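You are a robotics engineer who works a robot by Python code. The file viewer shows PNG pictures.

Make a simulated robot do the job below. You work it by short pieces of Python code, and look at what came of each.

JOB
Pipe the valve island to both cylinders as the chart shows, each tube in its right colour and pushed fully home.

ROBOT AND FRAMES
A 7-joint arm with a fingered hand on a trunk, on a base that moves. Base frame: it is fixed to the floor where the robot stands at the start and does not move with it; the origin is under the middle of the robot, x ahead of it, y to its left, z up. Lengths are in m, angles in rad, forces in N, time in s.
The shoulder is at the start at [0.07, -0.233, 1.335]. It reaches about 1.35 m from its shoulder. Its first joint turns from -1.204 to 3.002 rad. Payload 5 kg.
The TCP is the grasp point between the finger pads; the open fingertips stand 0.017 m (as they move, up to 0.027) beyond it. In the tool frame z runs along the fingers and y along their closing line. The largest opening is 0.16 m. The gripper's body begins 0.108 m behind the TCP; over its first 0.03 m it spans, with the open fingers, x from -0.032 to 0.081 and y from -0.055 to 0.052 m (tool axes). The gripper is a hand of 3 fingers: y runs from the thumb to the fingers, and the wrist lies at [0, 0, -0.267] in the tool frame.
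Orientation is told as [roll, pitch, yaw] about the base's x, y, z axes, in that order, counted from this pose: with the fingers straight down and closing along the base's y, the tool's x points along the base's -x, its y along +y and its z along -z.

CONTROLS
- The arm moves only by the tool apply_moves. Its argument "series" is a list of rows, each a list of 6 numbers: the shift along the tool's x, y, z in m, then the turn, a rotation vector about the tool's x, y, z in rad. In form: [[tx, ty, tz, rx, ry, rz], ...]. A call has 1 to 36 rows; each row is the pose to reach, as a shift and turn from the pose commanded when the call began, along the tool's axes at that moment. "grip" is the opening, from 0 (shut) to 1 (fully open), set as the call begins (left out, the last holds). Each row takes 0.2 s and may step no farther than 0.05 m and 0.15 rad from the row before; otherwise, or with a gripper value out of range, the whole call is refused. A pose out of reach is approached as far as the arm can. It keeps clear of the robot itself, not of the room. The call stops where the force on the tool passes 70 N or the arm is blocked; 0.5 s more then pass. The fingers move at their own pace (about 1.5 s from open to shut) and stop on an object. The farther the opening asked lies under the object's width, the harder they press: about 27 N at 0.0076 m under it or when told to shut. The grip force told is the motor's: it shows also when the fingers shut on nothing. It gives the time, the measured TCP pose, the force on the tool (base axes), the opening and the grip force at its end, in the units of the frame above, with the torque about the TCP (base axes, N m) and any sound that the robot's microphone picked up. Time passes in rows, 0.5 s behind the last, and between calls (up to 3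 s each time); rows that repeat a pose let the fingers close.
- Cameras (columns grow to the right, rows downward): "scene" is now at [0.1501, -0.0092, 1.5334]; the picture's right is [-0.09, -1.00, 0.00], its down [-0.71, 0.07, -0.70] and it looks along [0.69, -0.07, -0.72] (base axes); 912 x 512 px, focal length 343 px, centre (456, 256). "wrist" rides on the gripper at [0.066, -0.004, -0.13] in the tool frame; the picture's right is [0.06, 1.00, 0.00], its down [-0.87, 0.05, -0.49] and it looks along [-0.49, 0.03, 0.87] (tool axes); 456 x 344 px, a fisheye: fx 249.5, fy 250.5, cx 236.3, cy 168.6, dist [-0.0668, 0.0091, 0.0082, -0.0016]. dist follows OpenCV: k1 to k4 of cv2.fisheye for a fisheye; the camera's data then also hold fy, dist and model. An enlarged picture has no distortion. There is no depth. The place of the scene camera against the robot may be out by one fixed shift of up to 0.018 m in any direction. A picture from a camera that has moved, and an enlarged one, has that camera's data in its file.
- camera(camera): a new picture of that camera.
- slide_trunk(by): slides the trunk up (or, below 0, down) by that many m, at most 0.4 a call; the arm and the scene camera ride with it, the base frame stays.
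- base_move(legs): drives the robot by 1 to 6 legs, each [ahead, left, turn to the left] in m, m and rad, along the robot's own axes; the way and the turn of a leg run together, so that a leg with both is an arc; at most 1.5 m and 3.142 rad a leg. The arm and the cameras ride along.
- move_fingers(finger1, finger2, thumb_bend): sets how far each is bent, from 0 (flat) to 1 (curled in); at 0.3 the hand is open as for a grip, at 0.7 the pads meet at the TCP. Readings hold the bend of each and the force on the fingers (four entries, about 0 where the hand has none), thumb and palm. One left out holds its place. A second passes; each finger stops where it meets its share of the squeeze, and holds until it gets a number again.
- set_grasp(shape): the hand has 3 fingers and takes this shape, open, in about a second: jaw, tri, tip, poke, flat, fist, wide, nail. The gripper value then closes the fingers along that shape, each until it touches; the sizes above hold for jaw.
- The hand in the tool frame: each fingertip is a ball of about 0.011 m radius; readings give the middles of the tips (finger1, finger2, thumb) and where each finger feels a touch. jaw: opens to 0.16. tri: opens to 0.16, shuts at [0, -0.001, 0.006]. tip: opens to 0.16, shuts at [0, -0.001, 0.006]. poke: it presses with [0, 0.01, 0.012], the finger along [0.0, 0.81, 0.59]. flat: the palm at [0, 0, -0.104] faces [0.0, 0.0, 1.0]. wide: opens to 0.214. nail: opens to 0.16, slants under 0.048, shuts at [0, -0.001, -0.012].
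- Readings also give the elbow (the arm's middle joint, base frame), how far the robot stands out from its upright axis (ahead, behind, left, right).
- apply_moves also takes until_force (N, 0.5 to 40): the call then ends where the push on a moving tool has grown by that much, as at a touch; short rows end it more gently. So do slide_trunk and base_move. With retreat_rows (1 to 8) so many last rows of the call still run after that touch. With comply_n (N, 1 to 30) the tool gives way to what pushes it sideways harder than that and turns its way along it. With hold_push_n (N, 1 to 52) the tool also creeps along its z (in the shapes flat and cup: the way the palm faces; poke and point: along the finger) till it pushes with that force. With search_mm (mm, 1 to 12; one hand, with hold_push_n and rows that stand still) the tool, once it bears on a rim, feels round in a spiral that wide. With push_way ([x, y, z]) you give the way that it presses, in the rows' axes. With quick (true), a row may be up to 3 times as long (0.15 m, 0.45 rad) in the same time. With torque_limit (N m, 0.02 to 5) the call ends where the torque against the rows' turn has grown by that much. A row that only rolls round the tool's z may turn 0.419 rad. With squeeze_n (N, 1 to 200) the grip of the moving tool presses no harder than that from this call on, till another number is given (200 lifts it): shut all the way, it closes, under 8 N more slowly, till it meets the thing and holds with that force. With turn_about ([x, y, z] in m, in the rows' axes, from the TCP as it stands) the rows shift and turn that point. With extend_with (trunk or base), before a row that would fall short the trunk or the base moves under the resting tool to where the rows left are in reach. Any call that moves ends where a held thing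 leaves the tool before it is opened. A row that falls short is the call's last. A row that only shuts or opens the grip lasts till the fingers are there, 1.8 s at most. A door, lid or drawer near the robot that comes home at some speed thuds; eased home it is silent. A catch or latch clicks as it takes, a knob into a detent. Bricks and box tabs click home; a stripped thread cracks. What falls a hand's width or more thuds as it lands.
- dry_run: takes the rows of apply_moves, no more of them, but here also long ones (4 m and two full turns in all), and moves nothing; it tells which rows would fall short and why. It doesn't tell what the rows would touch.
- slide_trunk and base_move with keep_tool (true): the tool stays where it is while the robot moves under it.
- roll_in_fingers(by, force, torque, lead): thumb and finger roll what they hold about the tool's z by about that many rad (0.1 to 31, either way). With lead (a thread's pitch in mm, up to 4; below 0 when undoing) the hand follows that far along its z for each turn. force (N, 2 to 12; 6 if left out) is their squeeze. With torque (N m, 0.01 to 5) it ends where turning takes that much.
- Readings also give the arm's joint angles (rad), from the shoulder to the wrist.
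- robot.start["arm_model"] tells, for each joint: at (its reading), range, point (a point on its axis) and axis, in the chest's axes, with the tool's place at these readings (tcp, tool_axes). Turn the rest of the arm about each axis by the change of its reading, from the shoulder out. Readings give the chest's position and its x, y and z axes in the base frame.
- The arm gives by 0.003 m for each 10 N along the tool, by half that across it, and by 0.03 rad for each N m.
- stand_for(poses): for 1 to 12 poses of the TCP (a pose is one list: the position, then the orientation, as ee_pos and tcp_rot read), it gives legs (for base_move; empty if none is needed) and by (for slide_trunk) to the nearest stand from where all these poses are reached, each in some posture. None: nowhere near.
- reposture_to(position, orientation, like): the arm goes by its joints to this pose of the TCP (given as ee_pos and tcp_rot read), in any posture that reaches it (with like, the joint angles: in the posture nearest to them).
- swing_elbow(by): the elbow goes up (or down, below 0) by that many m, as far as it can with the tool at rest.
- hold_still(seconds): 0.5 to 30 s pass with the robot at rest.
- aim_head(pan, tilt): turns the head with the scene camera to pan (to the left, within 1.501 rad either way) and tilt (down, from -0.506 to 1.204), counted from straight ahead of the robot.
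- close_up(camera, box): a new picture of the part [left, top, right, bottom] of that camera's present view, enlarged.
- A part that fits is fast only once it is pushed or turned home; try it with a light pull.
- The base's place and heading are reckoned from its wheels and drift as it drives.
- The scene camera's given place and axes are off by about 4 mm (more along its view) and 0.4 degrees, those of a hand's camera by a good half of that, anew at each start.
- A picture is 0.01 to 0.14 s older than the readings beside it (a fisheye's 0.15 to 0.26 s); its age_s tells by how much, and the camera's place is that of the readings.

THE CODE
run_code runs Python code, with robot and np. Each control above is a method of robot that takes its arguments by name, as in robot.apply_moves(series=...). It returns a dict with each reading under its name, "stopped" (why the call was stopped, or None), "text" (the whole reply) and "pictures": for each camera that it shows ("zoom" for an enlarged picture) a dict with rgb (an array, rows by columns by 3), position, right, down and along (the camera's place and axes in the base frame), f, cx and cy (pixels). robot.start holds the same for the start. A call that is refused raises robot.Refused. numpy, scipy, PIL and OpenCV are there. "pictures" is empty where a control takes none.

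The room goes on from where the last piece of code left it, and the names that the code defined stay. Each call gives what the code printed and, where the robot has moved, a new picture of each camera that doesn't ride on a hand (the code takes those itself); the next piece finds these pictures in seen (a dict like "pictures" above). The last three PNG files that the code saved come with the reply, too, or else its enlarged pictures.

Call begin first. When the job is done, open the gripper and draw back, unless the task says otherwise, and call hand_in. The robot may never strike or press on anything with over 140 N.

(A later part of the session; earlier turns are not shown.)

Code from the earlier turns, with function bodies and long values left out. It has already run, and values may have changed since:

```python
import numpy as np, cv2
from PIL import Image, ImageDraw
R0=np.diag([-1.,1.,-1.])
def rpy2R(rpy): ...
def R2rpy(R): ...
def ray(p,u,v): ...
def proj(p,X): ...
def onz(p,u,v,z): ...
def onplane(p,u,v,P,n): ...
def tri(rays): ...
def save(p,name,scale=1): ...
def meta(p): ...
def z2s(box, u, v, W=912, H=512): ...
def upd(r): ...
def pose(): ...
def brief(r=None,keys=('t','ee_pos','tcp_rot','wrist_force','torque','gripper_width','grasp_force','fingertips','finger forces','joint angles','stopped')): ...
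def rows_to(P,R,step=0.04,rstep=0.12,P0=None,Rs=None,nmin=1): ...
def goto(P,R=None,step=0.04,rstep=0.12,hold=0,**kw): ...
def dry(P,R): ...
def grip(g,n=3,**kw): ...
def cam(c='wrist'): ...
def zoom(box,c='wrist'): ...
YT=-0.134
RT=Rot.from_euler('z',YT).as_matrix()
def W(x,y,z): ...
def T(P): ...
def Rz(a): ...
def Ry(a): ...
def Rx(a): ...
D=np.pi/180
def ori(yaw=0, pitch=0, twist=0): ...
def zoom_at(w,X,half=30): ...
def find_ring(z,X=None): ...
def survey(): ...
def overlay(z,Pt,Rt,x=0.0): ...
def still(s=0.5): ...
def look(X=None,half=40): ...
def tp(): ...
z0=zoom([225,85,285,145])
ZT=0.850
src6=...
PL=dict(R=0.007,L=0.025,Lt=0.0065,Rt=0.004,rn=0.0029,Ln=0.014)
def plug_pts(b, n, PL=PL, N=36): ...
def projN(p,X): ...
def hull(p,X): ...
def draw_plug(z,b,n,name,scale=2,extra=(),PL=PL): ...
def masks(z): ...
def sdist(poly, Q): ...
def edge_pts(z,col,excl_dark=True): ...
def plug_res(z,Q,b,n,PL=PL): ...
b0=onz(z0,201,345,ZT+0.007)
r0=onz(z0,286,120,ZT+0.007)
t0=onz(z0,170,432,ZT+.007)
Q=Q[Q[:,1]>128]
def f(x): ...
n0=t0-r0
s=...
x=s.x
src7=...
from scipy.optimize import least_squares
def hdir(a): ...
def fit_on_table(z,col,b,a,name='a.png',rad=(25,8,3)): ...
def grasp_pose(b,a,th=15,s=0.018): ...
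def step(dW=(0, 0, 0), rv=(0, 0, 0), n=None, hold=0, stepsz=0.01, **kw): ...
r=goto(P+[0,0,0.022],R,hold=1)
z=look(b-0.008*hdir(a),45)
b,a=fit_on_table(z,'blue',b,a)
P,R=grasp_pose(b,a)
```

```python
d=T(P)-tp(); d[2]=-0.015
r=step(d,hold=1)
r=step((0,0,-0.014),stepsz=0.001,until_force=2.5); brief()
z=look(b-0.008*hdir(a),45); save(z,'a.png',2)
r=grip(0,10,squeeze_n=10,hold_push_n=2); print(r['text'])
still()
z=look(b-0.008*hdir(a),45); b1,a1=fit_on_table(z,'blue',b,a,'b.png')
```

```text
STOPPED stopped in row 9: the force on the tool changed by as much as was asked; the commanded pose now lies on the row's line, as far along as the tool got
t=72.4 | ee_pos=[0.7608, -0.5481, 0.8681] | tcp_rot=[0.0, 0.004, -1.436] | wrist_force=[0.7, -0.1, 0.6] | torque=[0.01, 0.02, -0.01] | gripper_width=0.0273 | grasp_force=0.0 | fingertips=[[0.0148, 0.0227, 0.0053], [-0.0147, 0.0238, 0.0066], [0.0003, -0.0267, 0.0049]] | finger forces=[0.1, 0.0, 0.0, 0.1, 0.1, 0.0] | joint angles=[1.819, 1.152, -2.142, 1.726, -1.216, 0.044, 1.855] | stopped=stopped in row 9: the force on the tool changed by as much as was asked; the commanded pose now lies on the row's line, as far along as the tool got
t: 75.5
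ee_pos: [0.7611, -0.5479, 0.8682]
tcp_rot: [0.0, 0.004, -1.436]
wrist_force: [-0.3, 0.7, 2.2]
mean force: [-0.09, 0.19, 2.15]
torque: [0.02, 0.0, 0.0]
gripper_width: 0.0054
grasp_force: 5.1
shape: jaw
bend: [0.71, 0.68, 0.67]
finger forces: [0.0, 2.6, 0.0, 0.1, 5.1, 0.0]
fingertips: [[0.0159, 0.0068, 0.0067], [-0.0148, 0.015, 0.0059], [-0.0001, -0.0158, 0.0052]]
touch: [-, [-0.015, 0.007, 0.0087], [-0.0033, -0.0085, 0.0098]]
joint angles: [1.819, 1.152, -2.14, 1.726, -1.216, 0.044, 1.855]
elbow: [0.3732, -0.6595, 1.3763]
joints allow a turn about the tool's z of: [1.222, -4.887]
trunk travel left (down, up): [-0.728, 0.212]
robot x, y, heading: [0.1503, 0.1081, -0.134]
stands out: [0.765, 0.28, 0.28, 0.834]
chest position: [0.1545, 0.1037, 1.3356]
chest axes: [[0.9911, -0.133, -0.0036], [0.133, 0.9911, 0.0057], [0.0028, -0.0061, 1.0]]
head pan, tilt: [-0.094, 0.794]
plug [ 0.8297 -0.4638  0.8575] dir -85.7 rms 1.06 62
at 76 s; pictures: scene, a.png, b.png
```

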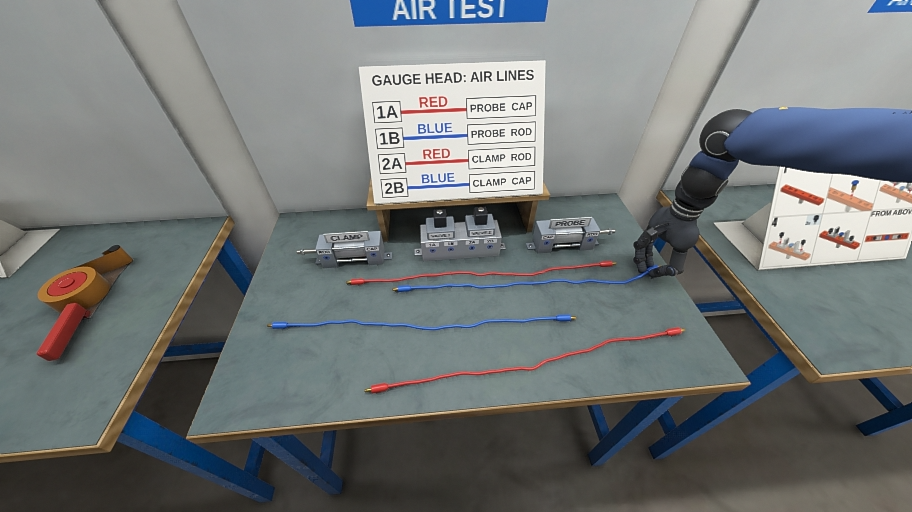

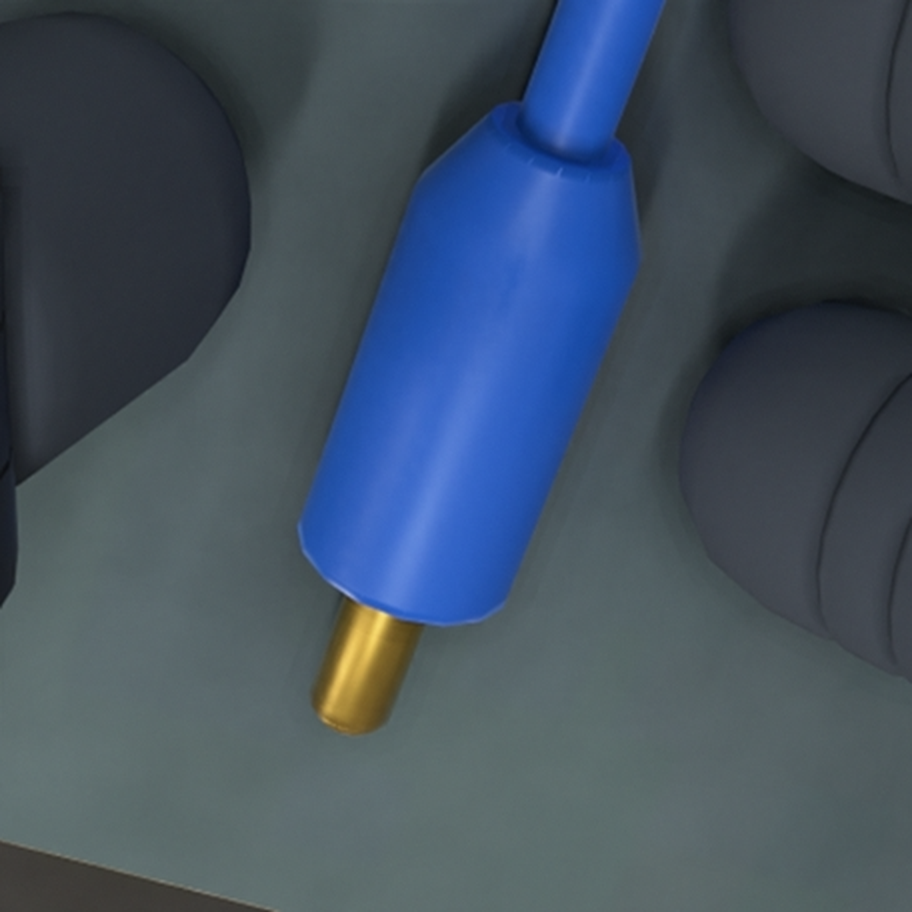

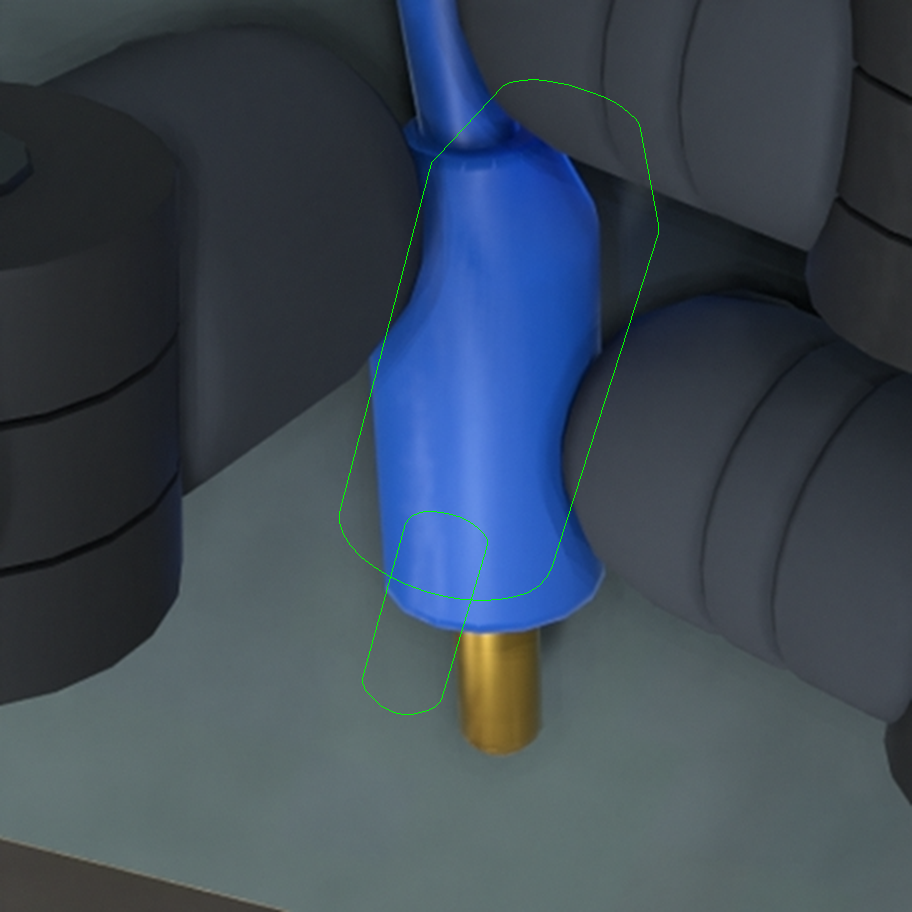

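```python
r=grip(0.17,6)
r=step((0,0,0.022),hold=1); still()
z=look(b-0.008*hdir(a),45); b,a=fit_on_table(z,'blue',b,a+10*D,'a.png',rad=(60,25,8,3))
brief()
```

```text
plug [ 0.8308 -0.4688  0.8575] dir -76.9 rms 0.92 487
t=79.5 | ee_pos=[0.7599, -0.548, 0.8897] | tcp_rot=[0.0, 0.004, -1.436] | wrist_force=[0.1, -1.0, 0.8] | torque=[0.0, -0.02, 0.02] | gripper_width=0.0274 | grasp_force=0.0 | fingertips=[[0.0143, 0.0244, 0.0058], [-0.0148, 0.0242, 0.0057], [0.0001, -0.0247, 0.0051]] | finger forces=[0.0, 0.0, 0.1, 0.0, 0.0, 0.0] | joint angles=[1.843, 1.162, -2.124, 1.737, -1.253, 0.052, 1.857] | stopped=None
at 80 s; pictures: scene, a.png
```

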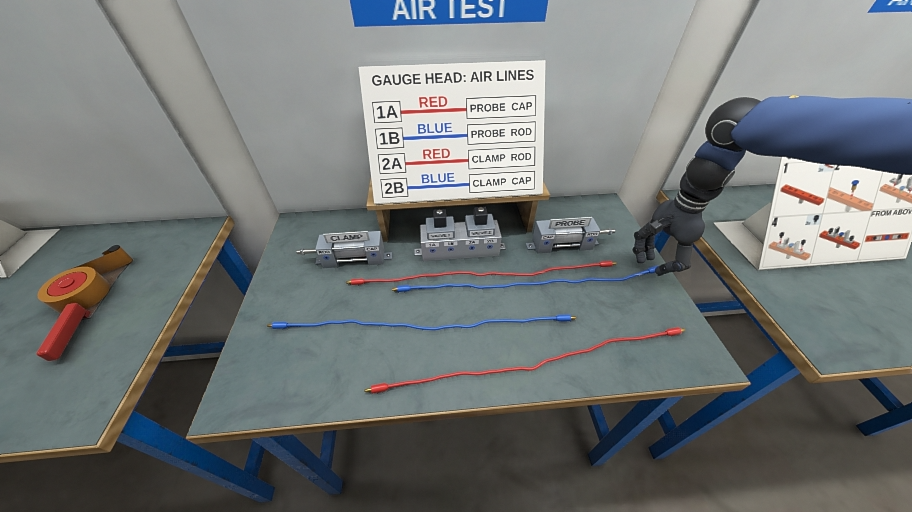

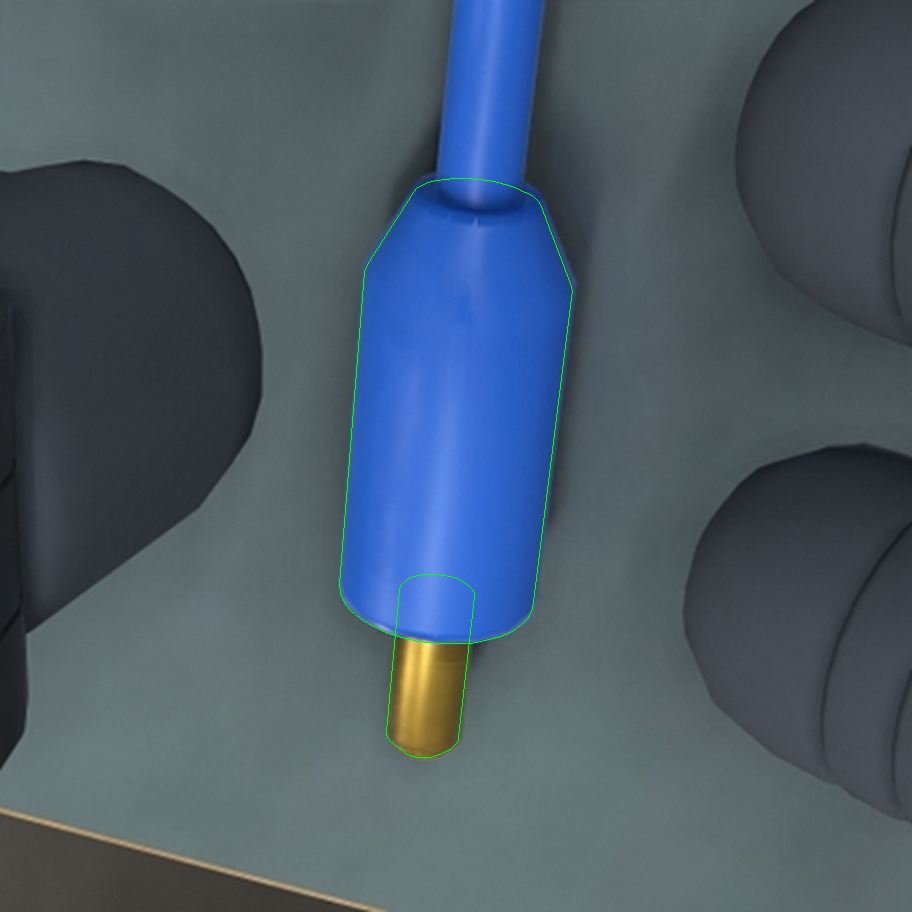

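```python
P,R=grasp_pose(b,a,18,0.0185)
r=goto(P+[0,0,0.02],R,hold=1,squeeze_n=16); still()
z=look(b-0.008*hdir(a),45); b,a=fit_on_table(z,'blue',b,a,None)
P,R=grasp_pose(b,a,18,0.0185)
d=T(P)-tp(); print(d); d[2]=-0.014
r=step(d,hold=1)
r=step((0,0,-0.014),stepsz=0.001,until_force=2.5); brief()
r=upd(robot.move_fingers(finger1=0.58,finger2=0.72,thumb_bend=0.72)); print(r['text'])
r=still(1); brief()
z=look(b-0.008*hdir(a),45); draw_plug(z,b,hdir(a),'a.png',PL=PL)
```

```text
plug [ 0.8303 -0.4702  0.8575] dir -76.8 rms 0.82 504
[-0.0005 -0.0016 -0.0215]
STOPPED stopped in row 10: the force on the tool changed by as much as was asked; the commanded pose now lies on the row's line, as far along as the tool got
t=84.4 | ee_pos=[0.7562, -0.5518, 0.8684] | tcp_rot=[-0.001, 0.004, -1.159] | wrist_force=[0.7, 0.3, 1.6] | torque=[0.03, 0.0, 0.01] | gripper_width=0.0274 | grasp_force=0.0 | fingertips=[[0.0143, 0.0244, 0.0058], [-0.0148, 0.0242, 0.0057], [0.0001, -0.0247, 0.0051]] | finger forces=[0.1, 0.0, 0.1, 0.0, 0.1, 0.0] | joint angles=[1.84, 1.157, -2.161, 1.73, -1.218, 0.049, 1.578] | stopped=stopped in row 10: the force on the tool changed by as much as was asked; the commanded pose now lies on the row's line, as far along as the tool got
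t: 85.6
ee_pos: [0.758, -0.5503, 0.8693]
tcp_rot: [-0.001, 0.004, -1.159]
wrist_force: [-0.8, -1.0, 2.5]
mean force: [-0.38, -0.22, 0.85]
torque: [-0.01, -0.06, 0.02]
gripper_width: 0.0316
grasp_force: 10.3
shape: fingers
bend: [0.57, 0.66, 0.7]
finger forces: [0.1, 11.2, 0.0, 0.0, 9.7, 0.0]
fingertips: [[0.0148, 0.0363, 0.0065], [-0.0149, 0.0167, 0.0073], [0.0004, -0.0079, 0.0035]]
touch: [-, [-0.0128, 0.0122, 0.0104], [-0.0041, -0.0001, 0.0081]]
joint angles: [1.84, 1.157, -2.161, 1.731, -1.218, 0.049, 1.578]
elbow: [0.3735, -0.6575, 1.3827]
trunk travel left (down, up): [-0.724, 0.216]
robot x, y, heading: [0.1503, 0.1081, -0.134]
stands out: [0.761, 0.28, 0.28, 0.835]
chest position: [0.1549, 0.1027, 1.3338]
chest axes: [[0.9911, -0.1331, -0.0035], [0.1331, 0.9911, 0.0058], [0.0027, -0.0062, 1.0]]
head pan, tilt: [-0.094, 0.794]
t=86.7 | ee_pos=[0.7581, -0.5502, 0.8694] | tcp_rot=[0.0, 0.004, -1.159] | wrist_force=[-1.1, -1.5, 2.7] | torque=[-0.06, -0.01, 0.0] | gripper_width=0.0305 | grasp_force=11.4 | fingertips=[[0.0148, 0.0363, 0.0065], [-0.0143, 0.0178, 0.0069], [-0.0006, -0.007, 0.0027]] | finger forces=[0.0, 14.0, 0.1, 0.0, 10.2, 0.0] | joint angles=[1.84, 1.159, -2.161, 1.731, -1.218, 0.049, 1.578] | stopped=None
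at 87 s; pictures: scene, a.png
```

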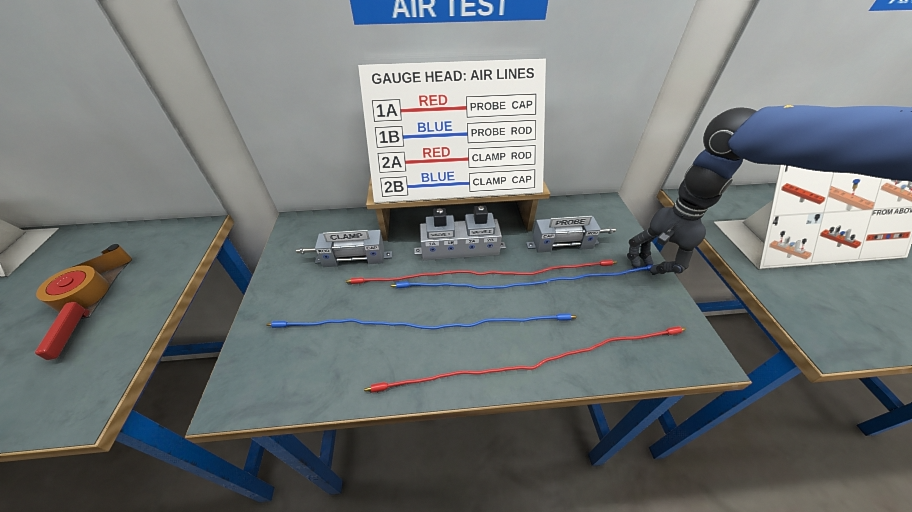

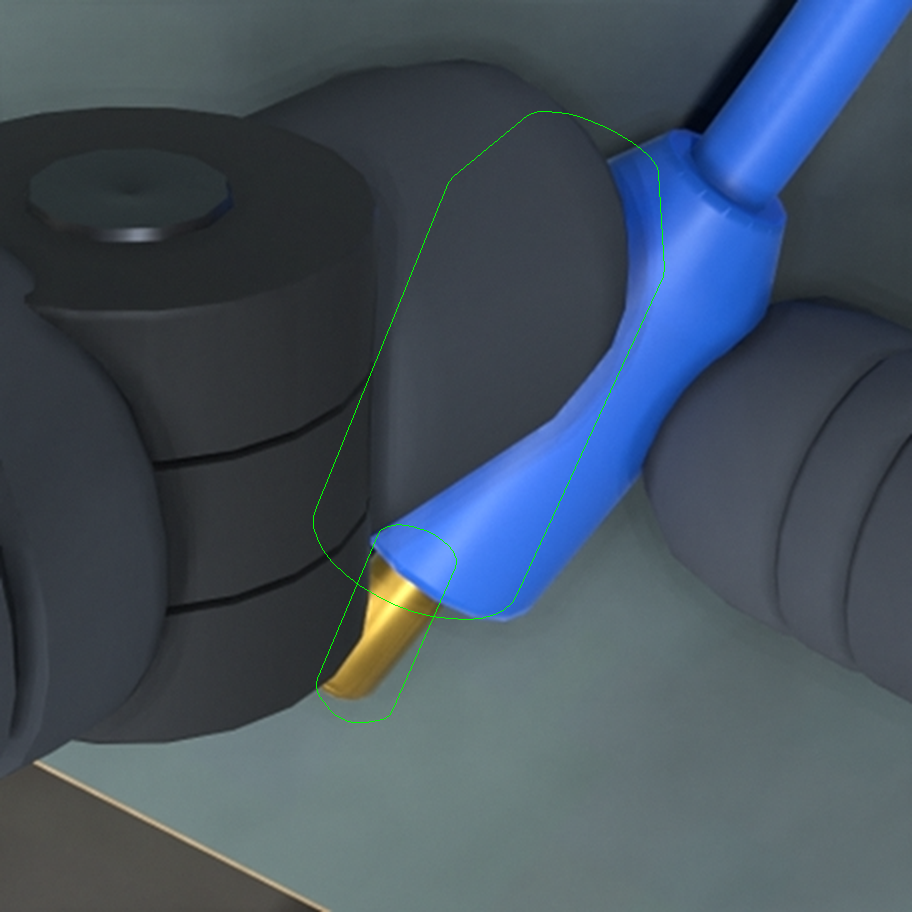

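```python
def handzoom(half=50):
    return zoom([236-half-5,150-half,236+half-5,150+half])
for f1,nm in [(0.645,'a.png'),(0.675,'b.png')]:
    r=upd(robot.move_fingers(finger1=f1)); r=still(0.5); brief(); print(r.get('touch'),r['bend'])
    z=handzoom(); save(z,nm,1.5)
```

```text
t=88.6 | ee_pos=[0.7577, -0.5512, 0.8685] | tcp_rot=[-0.001, 0.004, -1.159] | wrist_force=[-0.1, -1.4, 2.7] | torque=[-0.01, 0.0, -0.06] | gripper_width=0.02 | grasp_force=9.9 | fingertips=[[0.0156, 0.0249, 0.007], [-0.0151, 0.0172, 0.0075], [0.0009, -0.0066, 0.0015]] | finger forces=[0.0, 8.5, 0.1, 0.0, 10.8, 0.0] | joint angles=[1.841, 1.159, -2.161, 1.731, -1.218, 0.049, 1.578] | stopped=None
[None, [-0.0121, 0.01, 0.0088], [-0.004, -0.0001, 0.0074]] [0.63, 0.67, 0.73]
t=90.0 | ee_pos=[0.7578, -0.5506, 0.8707] | tcp_rot=[0.0, 0.004, -1.159] | wrist_force=[-0.3, 0.2, 4.1] | torque=[-0.04, -0.01, -0.02] | gripper_width=0.0192 | grasp_force=6.8 | fingertips=[[0.0151, 0.0201, 0.0079], [-0.0146, 0.0144, 0.0061], [0.0002, -0.0109, 0.005]] | finger forces=[0.1, 5.6, 0.0, 0.0, 8.7, 0.0] | joint angles=[1.841, 1.157, -2.161, 1.731, -1.218, 0.051, 1.578] | stopped=None
[None, [-0.0117, 0.0067, 0.01], [-0.0039, -0.0034, 0.0087]] [0.65, 0.68, 0.71]
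at 90 s; pictures: scene, a.png, b.png
```

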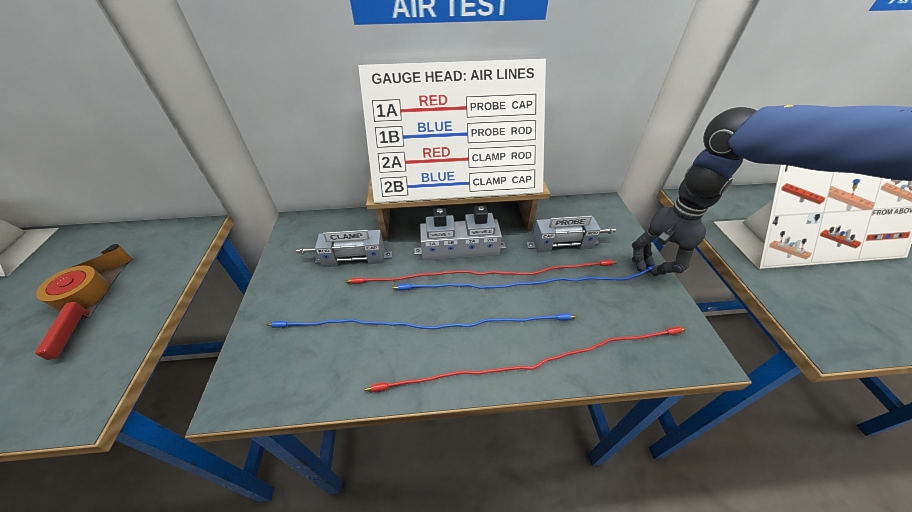

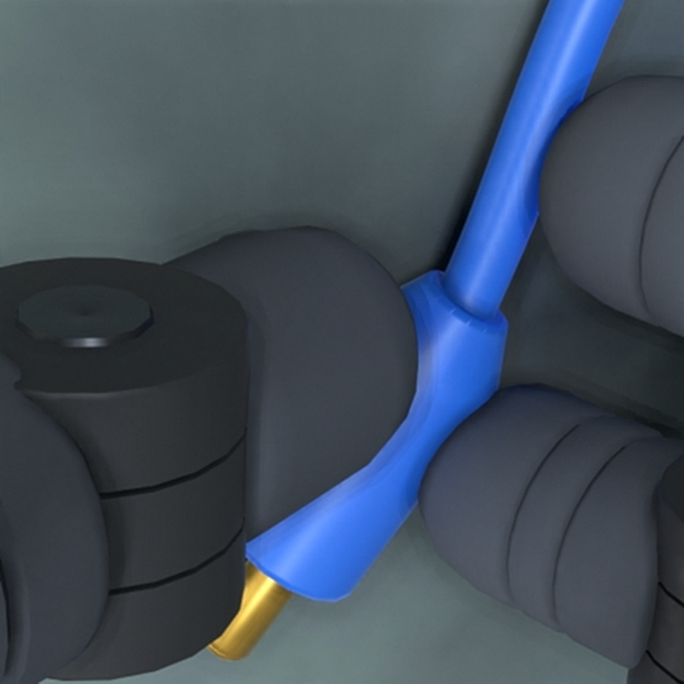

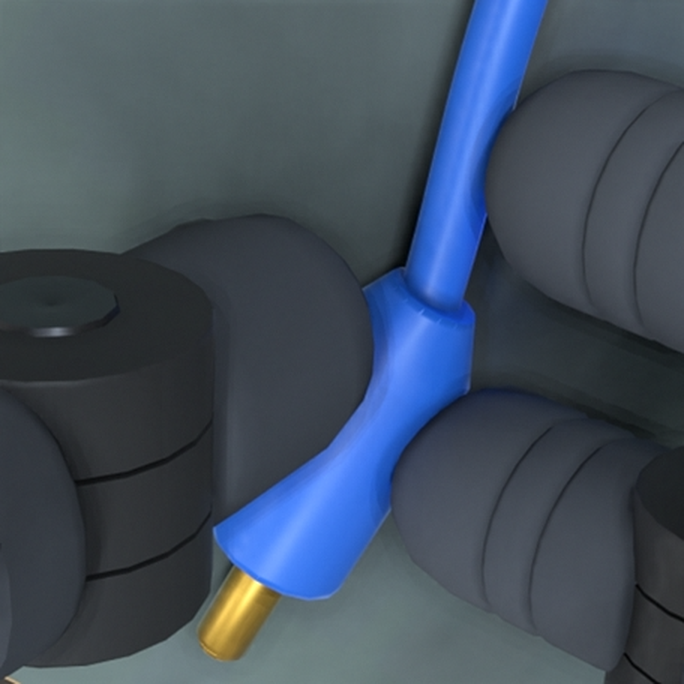

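```python
w=cam(); Pt,Rt=pose()
CT=dict(position=Rt.T@(w['position']-Pt),right=Rt.T@w['right'],down=Rt.T@w['down'],along=Rt.T@w['along']); print(CT)
src8=r'''
def intool(z):
    q=dict(z); q.update(CT); return q
def ndir(th,pi): return np.array([-np.cos(th)*np.cos(pi),-np.sin(th)*np.cos(pi),np.sin(pi)])  # pi>0: nose down
def fit_in_hand(z,col,x0=None,name='a.png',quiet=False):
    q=intool(z); Q0=edge_pts(z,col)
    m=masks(z); 
    br=cv2.morphologyEx(m['brass'].astype(np.uint8),cv2.MORPH_OPEN,np.ones((5,5),np.uint8))
    k,lab,st,cen=cv2.connectedComponentsWithStats(br)
    i=1+np.argmax(st[1:,4]); c=cen[i]
    N=onplane(q,c[0],c[1],[0,0,0.011],[0,0,1])
    starts=[x0] if x0 is not None else []
    for th in (-5,10,25,35):
        n=ndir(th*D,0); starts.append(np.r_[N-0.009*n,th*D,0])
    best=None
    def keep(x,lo,hi):
        e=plug_res(q,Q0,x[:3],ndir(x[3],x[4]),PL)
        A=proj(q,x[:3]-0.027*ndir(x[3],x[4]));Bq=proj(q,x[:3]);t=(Q0-A)@(Bq-A)
        return (e>lo)&(e<hi)&(t>0),e,t>0
    for x in starts:
        x=np.array(x,float)
        for it,(lo,hi) in enumerate([(-12,30),(-8,20),(-5,12),(-3,8),(-2,4),(-1.5,3)]):
            k,e,_=keep(x,lo,hi); Q=Q0[k][::2]
            if len(Q)<20: break
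            wz=(1500,30) if it<3 else (150,5)
            f=lambda x:np.r_[plug_res(q,Q,x[:3],ndir(x[3],x[4]),PL),(x[2]-0.011)*wz[0],x[4]*wz[1]]
            x=least_squares(f,x,loss='soft_l1',x_scale=[.001,.001,.001,.02,.02],max_nfev=25).x
        k,e,t=keep(x,-1.2,1.2); sc=k.sum()-2*((e>2.5)&(e<25)&t).sum()
        if best is None or sc>best[0]: best=(sc,x)
    x=best[1]
    if name: draw_plug(q,x[:3],ndir(x[3],x[4]),name,PL=PL)
    if not quiet: print('in hand b(mm)',np.round(x[:3]*1000,1),'twist',round(x[3]/D,1),'nose down',round(x[4]/D,1),'score',best[0])
    return x
def handzoom(half=45):
    return zoom([231-half,160-half,231+half,160+half])
'''
open('h8.py','w').write(src8); exec(src8)
z=handzoom(); xh=fit_in_hand(z,'blue',None,'a.png')
r=step((0,0,0.035),stepsz=0.005,hold=2); r=still(1); brief()
z=handzoom(); xh=fit_in_hand(z,'blue',xh,'b.png')
```

```text
{'position': array([ 0.0652, -0.0049, -0.1298]), 'right': array([0.0621, 0.9982, 0.0004]), 'down': array([-0.8681,  0.0542, -0.4934]), 'along': array([-0.4924,  0.0303,  0.8698])}
in hand b(mm) [-24.6  -9.9  11.4] twist 25.8 nose down 0.8 score 121
STOPPED stopped in row 5: the held thing left the tool; the commanded pose is now the measured one
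t=92.7 | ee_pos=[0.7571, -0.5519, 0.8858] | tcp_rot=[-0.001, 0.004, -1.159] | wrist_force=[0.4, 0.5, 0.7] | torque=[-0.03, 0.02, 0.03] | gripper_width=0.0145 | grasp_force=0.0 | fingertips=[[0.0152, 0.017, 0.0049], [-0.0148, 0.0061, 0.0029], [0.0002, -0.0085, 0.0024]] | finger forces=[0.0, 0.1, 0.1, 0.1, 0.1, 0.0] | joint angles=[1.857, 1.164, -2.145, 1.738, -1.248, 0.056, 1.578] | stopped=None
in hand b(mm) [-24.1 -10.7  11. ] twist 25.9 nose down 0.8 score 6
at 93 s; pictures: scene, a.png, b.png
```

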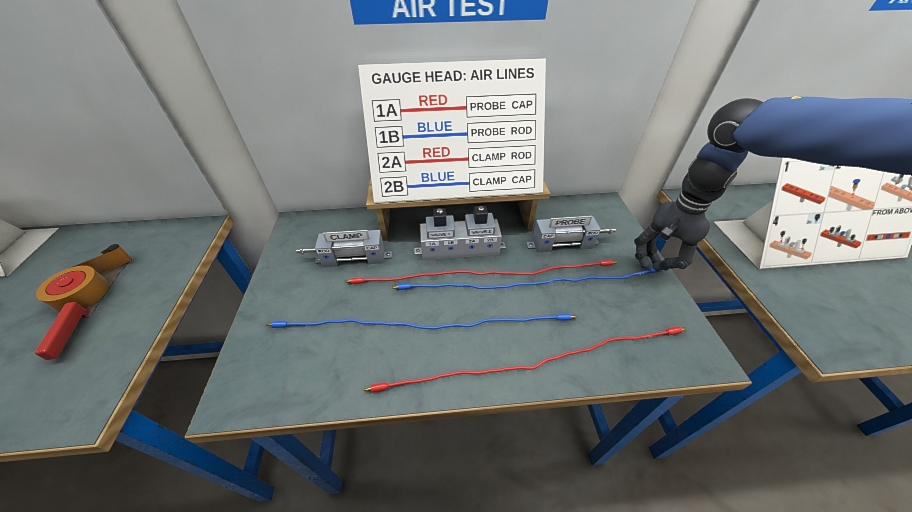

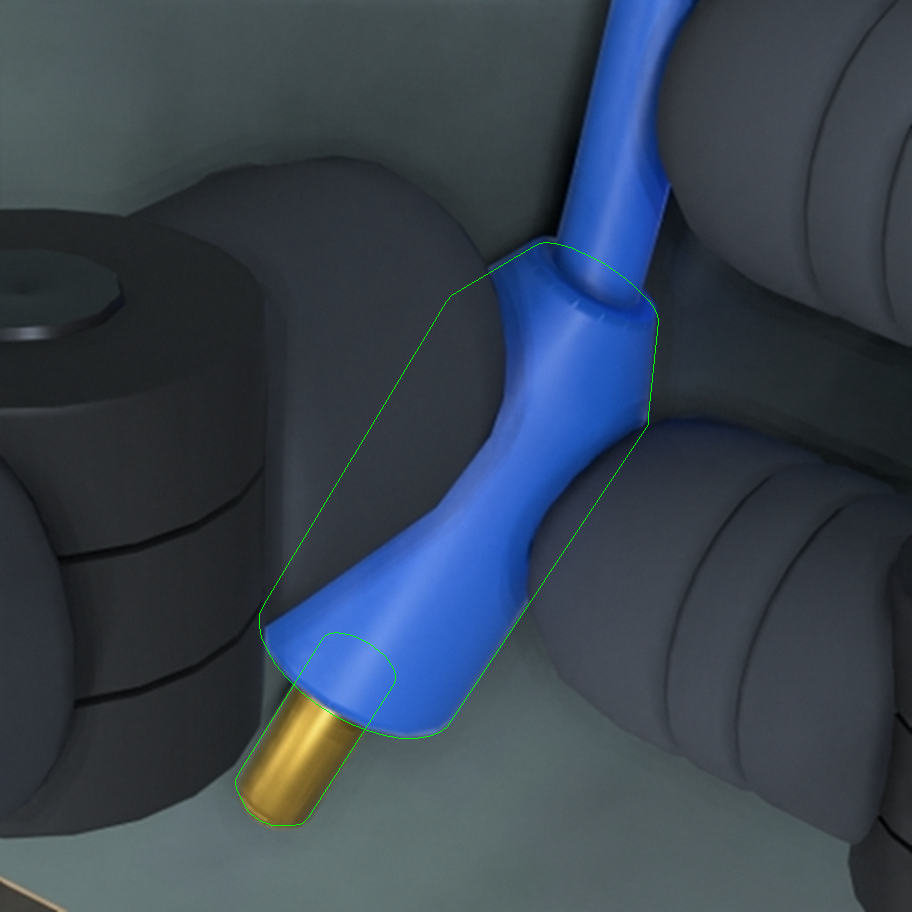

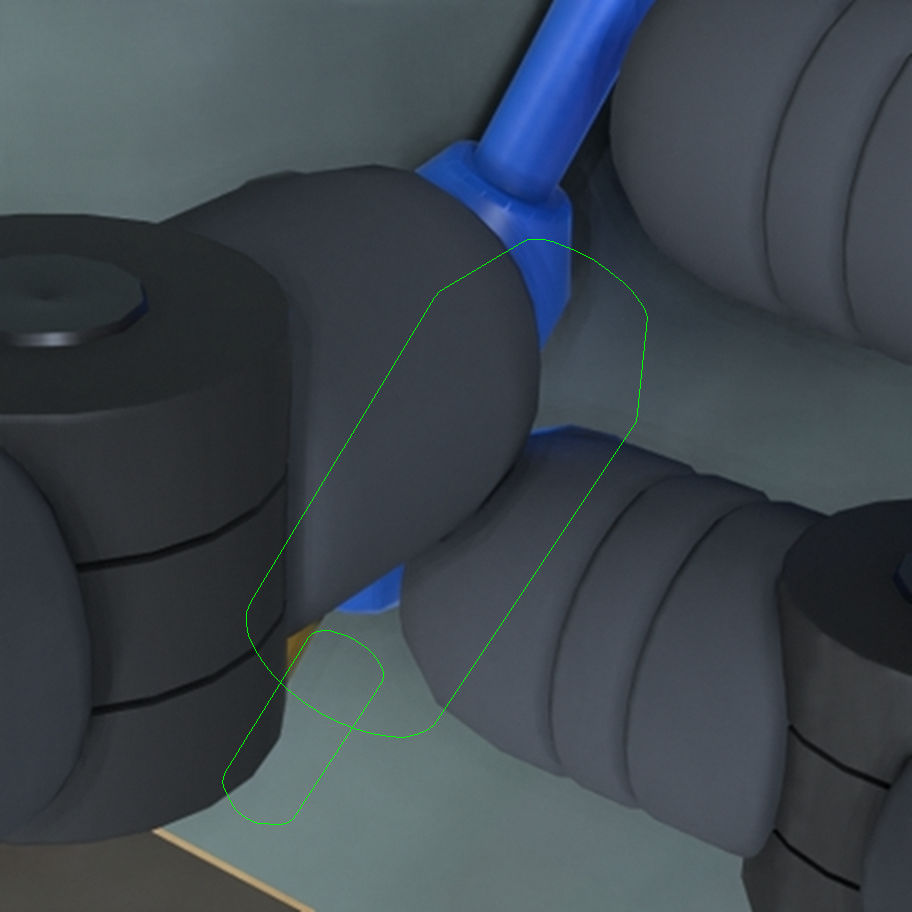

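```python
r=step((0,0,0.025),hold=1)
r=upd(robot.set_grasp(shape='nail'))
r=grip(0.17,9); brief()
still()
z=look(b-0.008*hdir(a),45); b,a=fit_on_table(z,'blue',b,a,'a.png',rad=(80,50,25,8,3))
z=zoom([170,90,310,230]); save(z,'b.png',2)
```

```text
t=99.0 | ee_pos=[0.757, -0.5518, 0.9101] | tcp_rot=[-0.001, 0.004, -1.159] | wrist_force=[-0.3, 0.3, 0.3] | torque=[0.01, 0.01, -0.02] | gripper_width=0.0277 | grasp_force=0.0 | fingertips=[[0.0148, 0.0234, -0.0124], [-0.0146, 0.0246, -0.0116], [0.0005, -0.0259, -0.0126]] | finger forces=[0.0, 0.0, 0.1, 0.1, 0.1, 0.0] | joint angles=[1.885, 1.175, -2.126, 1.747, -1.292, 0.07, 1.578] | stopped=None
plug [ 0.8248 -0.4719  0.8575] dir -81.7 rms 0.66 466
at 100 s; pictures: scene, a.png, b.png
```

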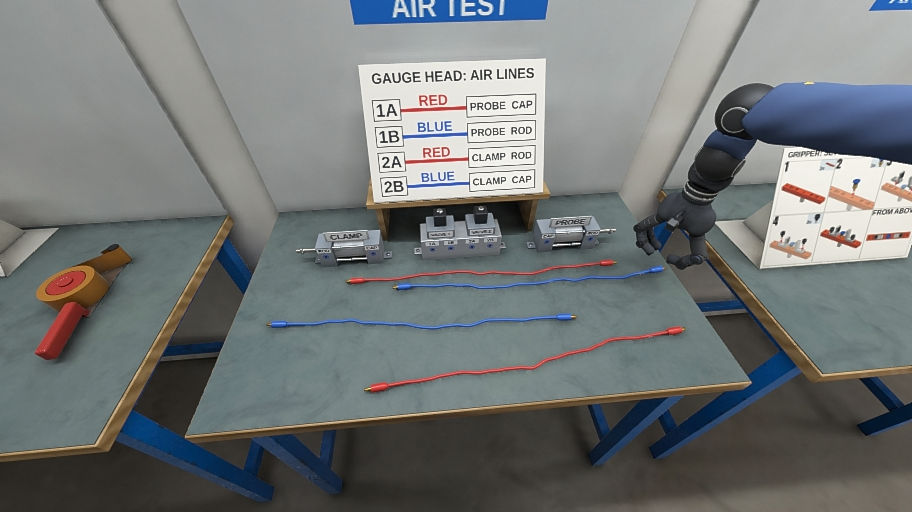

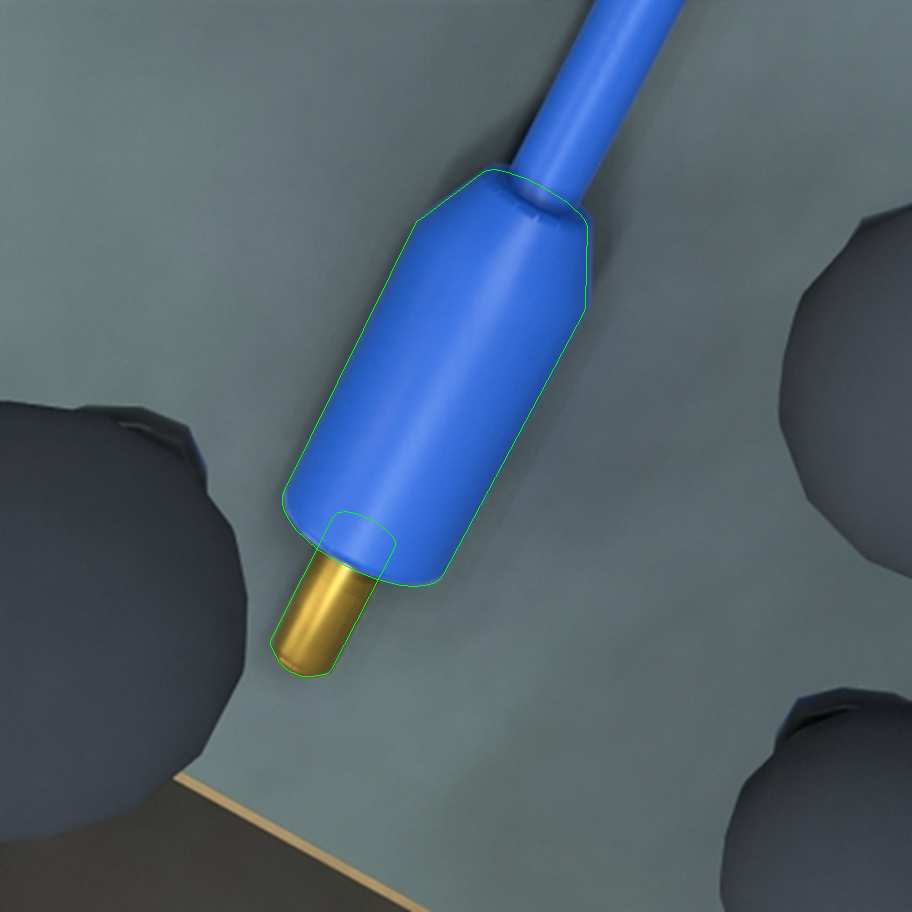

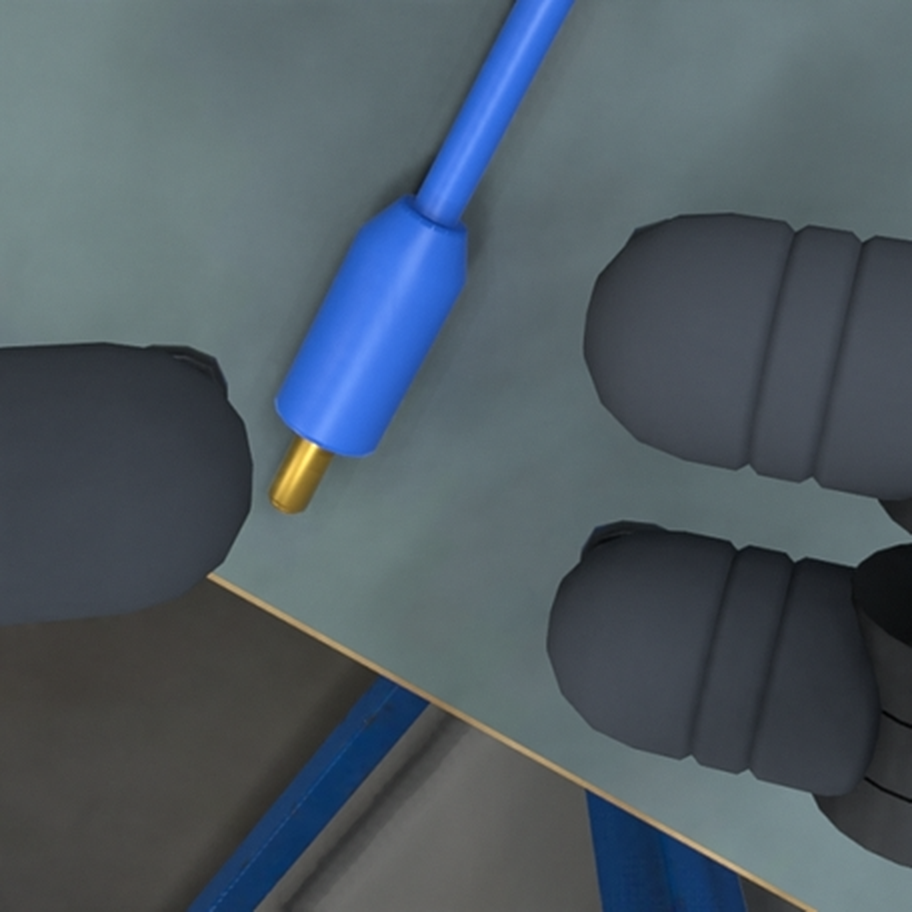

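```python
P,R=grasp_pose(b,a,5,0.0175); P[2]=ZT
r=goto(P+[0,0,0.028],R,hold=1); still()
z=look(b-0.008*hdir(a),45); b,a=fit_on_table(z,'blue',b,a,None)
P,R=grasp_pose(b,a,5,0.0175); P[2]=ZT
d=T(P)-tp(); print(d); d[2]+=0.007
r=step(d,hold=1)
r=step((0,0,-0.014),stepsz=0.001,until_force=3); brief(); print(r.get('touch'))
r=grip(0,12,squeeze_n=5,hold_push_n=3); print(r['text'])
z=zoom([176,105,286,215]); save(z,'a.png',2)
```

```text
plug [ 0.8262 -0.4735  0.8575] dir -82.0 rms 1.0 496
[ 0.001  -0.0014 -0.0276]
STOPPED stopped in row 11: the force on the tool changed by as much as was asked; the commanded pose now lies on the row's line, as far along as the tool got
t=105.0 | ee_pos=[0.7552, -0.5529, 0.8488] | tcp_rot=[0.003, 0.0, -1.472] | wrist_force=[0.3, -0.4, -0.5] | torque=[-0.01, 0.0, -0.02] | gripper_width=0.0275 | grasp_force=0.1 | fingertips=[[0.0148, 0.0234, -0.0124], [-0.0146, 0.0246, -0.0116], [0.0003, -0.0242, -0.0133]] | finger forces=[0.0, 0.0, 0.0, 0.0, 0.1, 0.1] | joint angles=[1.738, 1.168, -2.087, 1.71, -1.199, 0.01, 1.868] | stopped=stopped in row 11: the force on the tool changed by as much as was asked; the commanded pose now lies on the row's line, as far along as the tool got
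None
t: 108.5
ee_pos: [0.755, -0.5527, 0.8489]
tcp_rot: [0.007, 0.002, -1.473]
wrist_force: [-0.5, -0.6, 2.8]
mean force: [0.04, -0.02, 3.13]
torque: [0.02, -0.01, -0.02]
gripper_width: 0.0055
grasp_force: 5.2
shape: nail
bend: [0.75, 0.73, 0.58]
finger forces: [1.4, 3.1, 0.0, 0.0, 6.5, 0.1]
fingertips: [[0.0144, 0.0074, -0.0107], [-0.0148, 0.0154, -0.0118], [-0.0001, -0.0175, -0.0121]]
touch: [[0.0148, 0.0082, -0.0011], [-0.015, 0.0074, -0.0082], [0.0004, -0.0093, -0.0112]]
joint angles: [1.737, 1.168, -2.084, 1.71, -1.201, 0.009, 1.868]
elbow: [0.3708, -0.6595, 1.3671]
joints allow a turn about the tool's z of: [1.047, -4.887]
trunk travel left (down, up): [-0.734, 0.206]
robot x, y, heading: [0.1503, 0.1081, -0.134]
stands out: [0.772, 0.28, 0.28, 0.836]
chest position: [0.1555, 0.1026, 1.3446]
chest axes: [[0.9911, -0.133, -0.0034], [0.133, 0.9911, 0.0058], [0.0027, -0.0062, 1.0]]
head pan, tilt: [-0.094, 0.794]
at 109 s; pictures: scene, a.png
```

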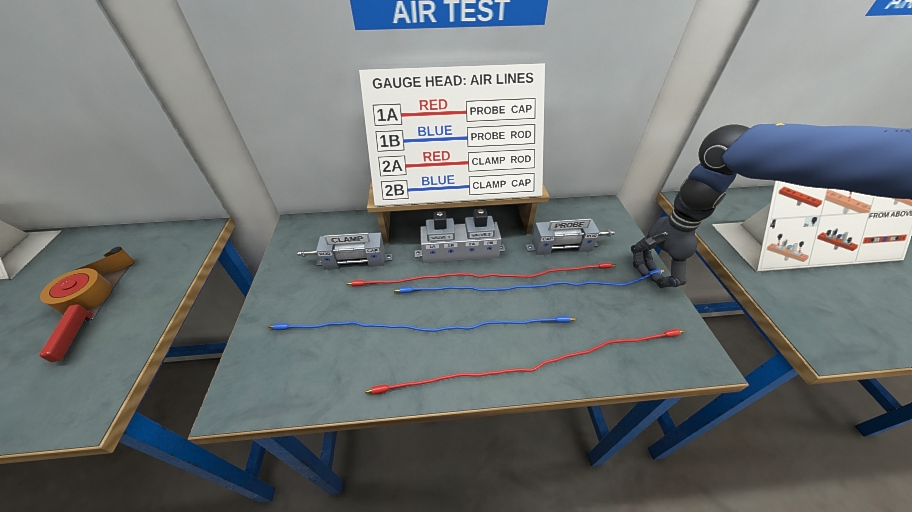

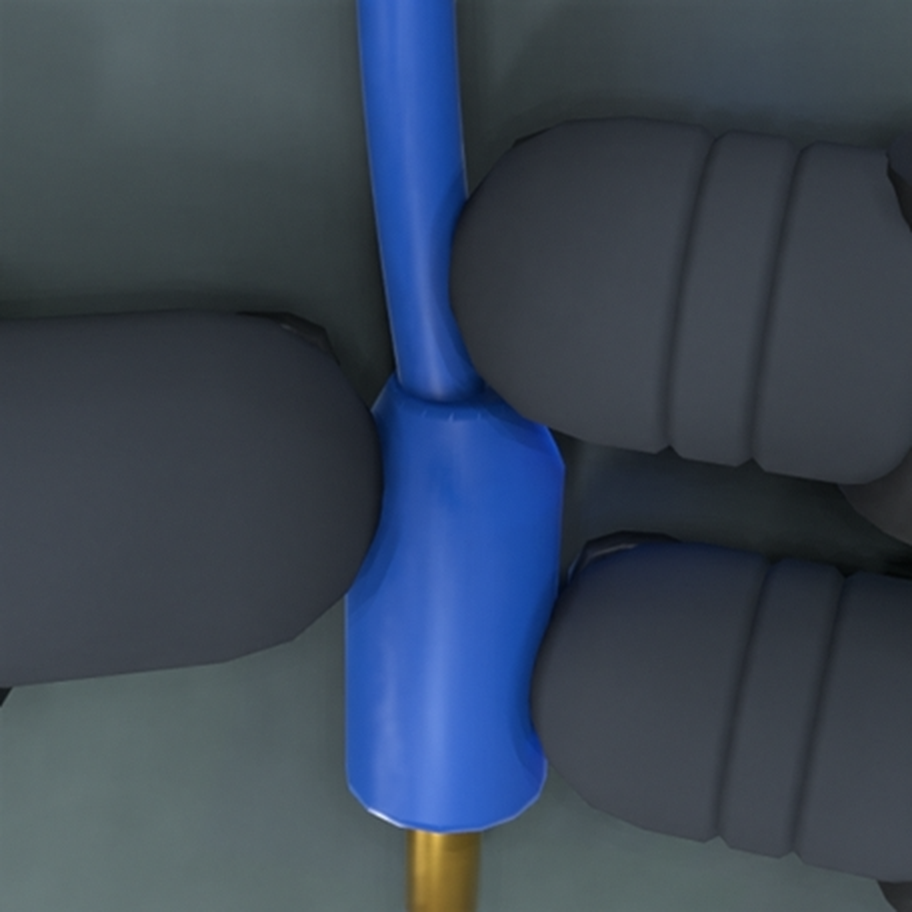

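```python
src8=src8.replace('[0,0,0.011]','[0,0,ZH]').replace('(x[2]-0.011)','(x[2]-ZH)').replace('zoom([231-half,160-half,231+half,160+half])','zoom([231-half,190-half,231+half,190+half])').replace('def handzoom(half=45)','def handzoom(half=50)').replace('(-5,10,25,35)','(-8,0,8,18)')
ZH=-0.0085
exec(src8); open('h8.py','w').write(src8)
z=handzoom(); xh=fit_in_hand(z,'blue',None,'a.png')
r=step((0,0,0.04),stepsz=0.008,hold=2); r=still(1); brief(); print(r.get('touch'))
z=handzoom(); xh=fit_in_hand(z,'blue',xh,'b.png')
```

```text
in hand b(mm) [-22.8  -3.8 -11.1] twist -1.0 nose down 0.2 score 209
t=111.3 | ee_pos=[0.7559, -0.5529, 0.8878] | tcp_rot=[0.005, 0.002, -1.473] | wrist_force=[0.8, 0.2, -0.5] | torque=[0.0, 0.01, -0.02] | gripper_width=0.0023 | grasp_force=4.9 | fingertips=[[0.0144, 0.0074, -0.0107], [-0.0145, 0.0133, -0.0105], [0.0001, -0.0167, -0.0131]] | finger forces=[0.0, 2.6, 0.0, 0.0, 5.8, 0.1] | joint angles=[1.78, 1.183, -2.053, 1.733, -1.271, 0.024, 1.874] | stopped=None
[None, [-0.0169, 0.0046, -0.0048], [-0.0004, -0.0079, -0.0094]]
in hand b(mm) [-26.6  -3.7  -3. ] twist -0.8 nose down -0.2 score -49
at 111 s; pictures: scene, a.png, b.png
```

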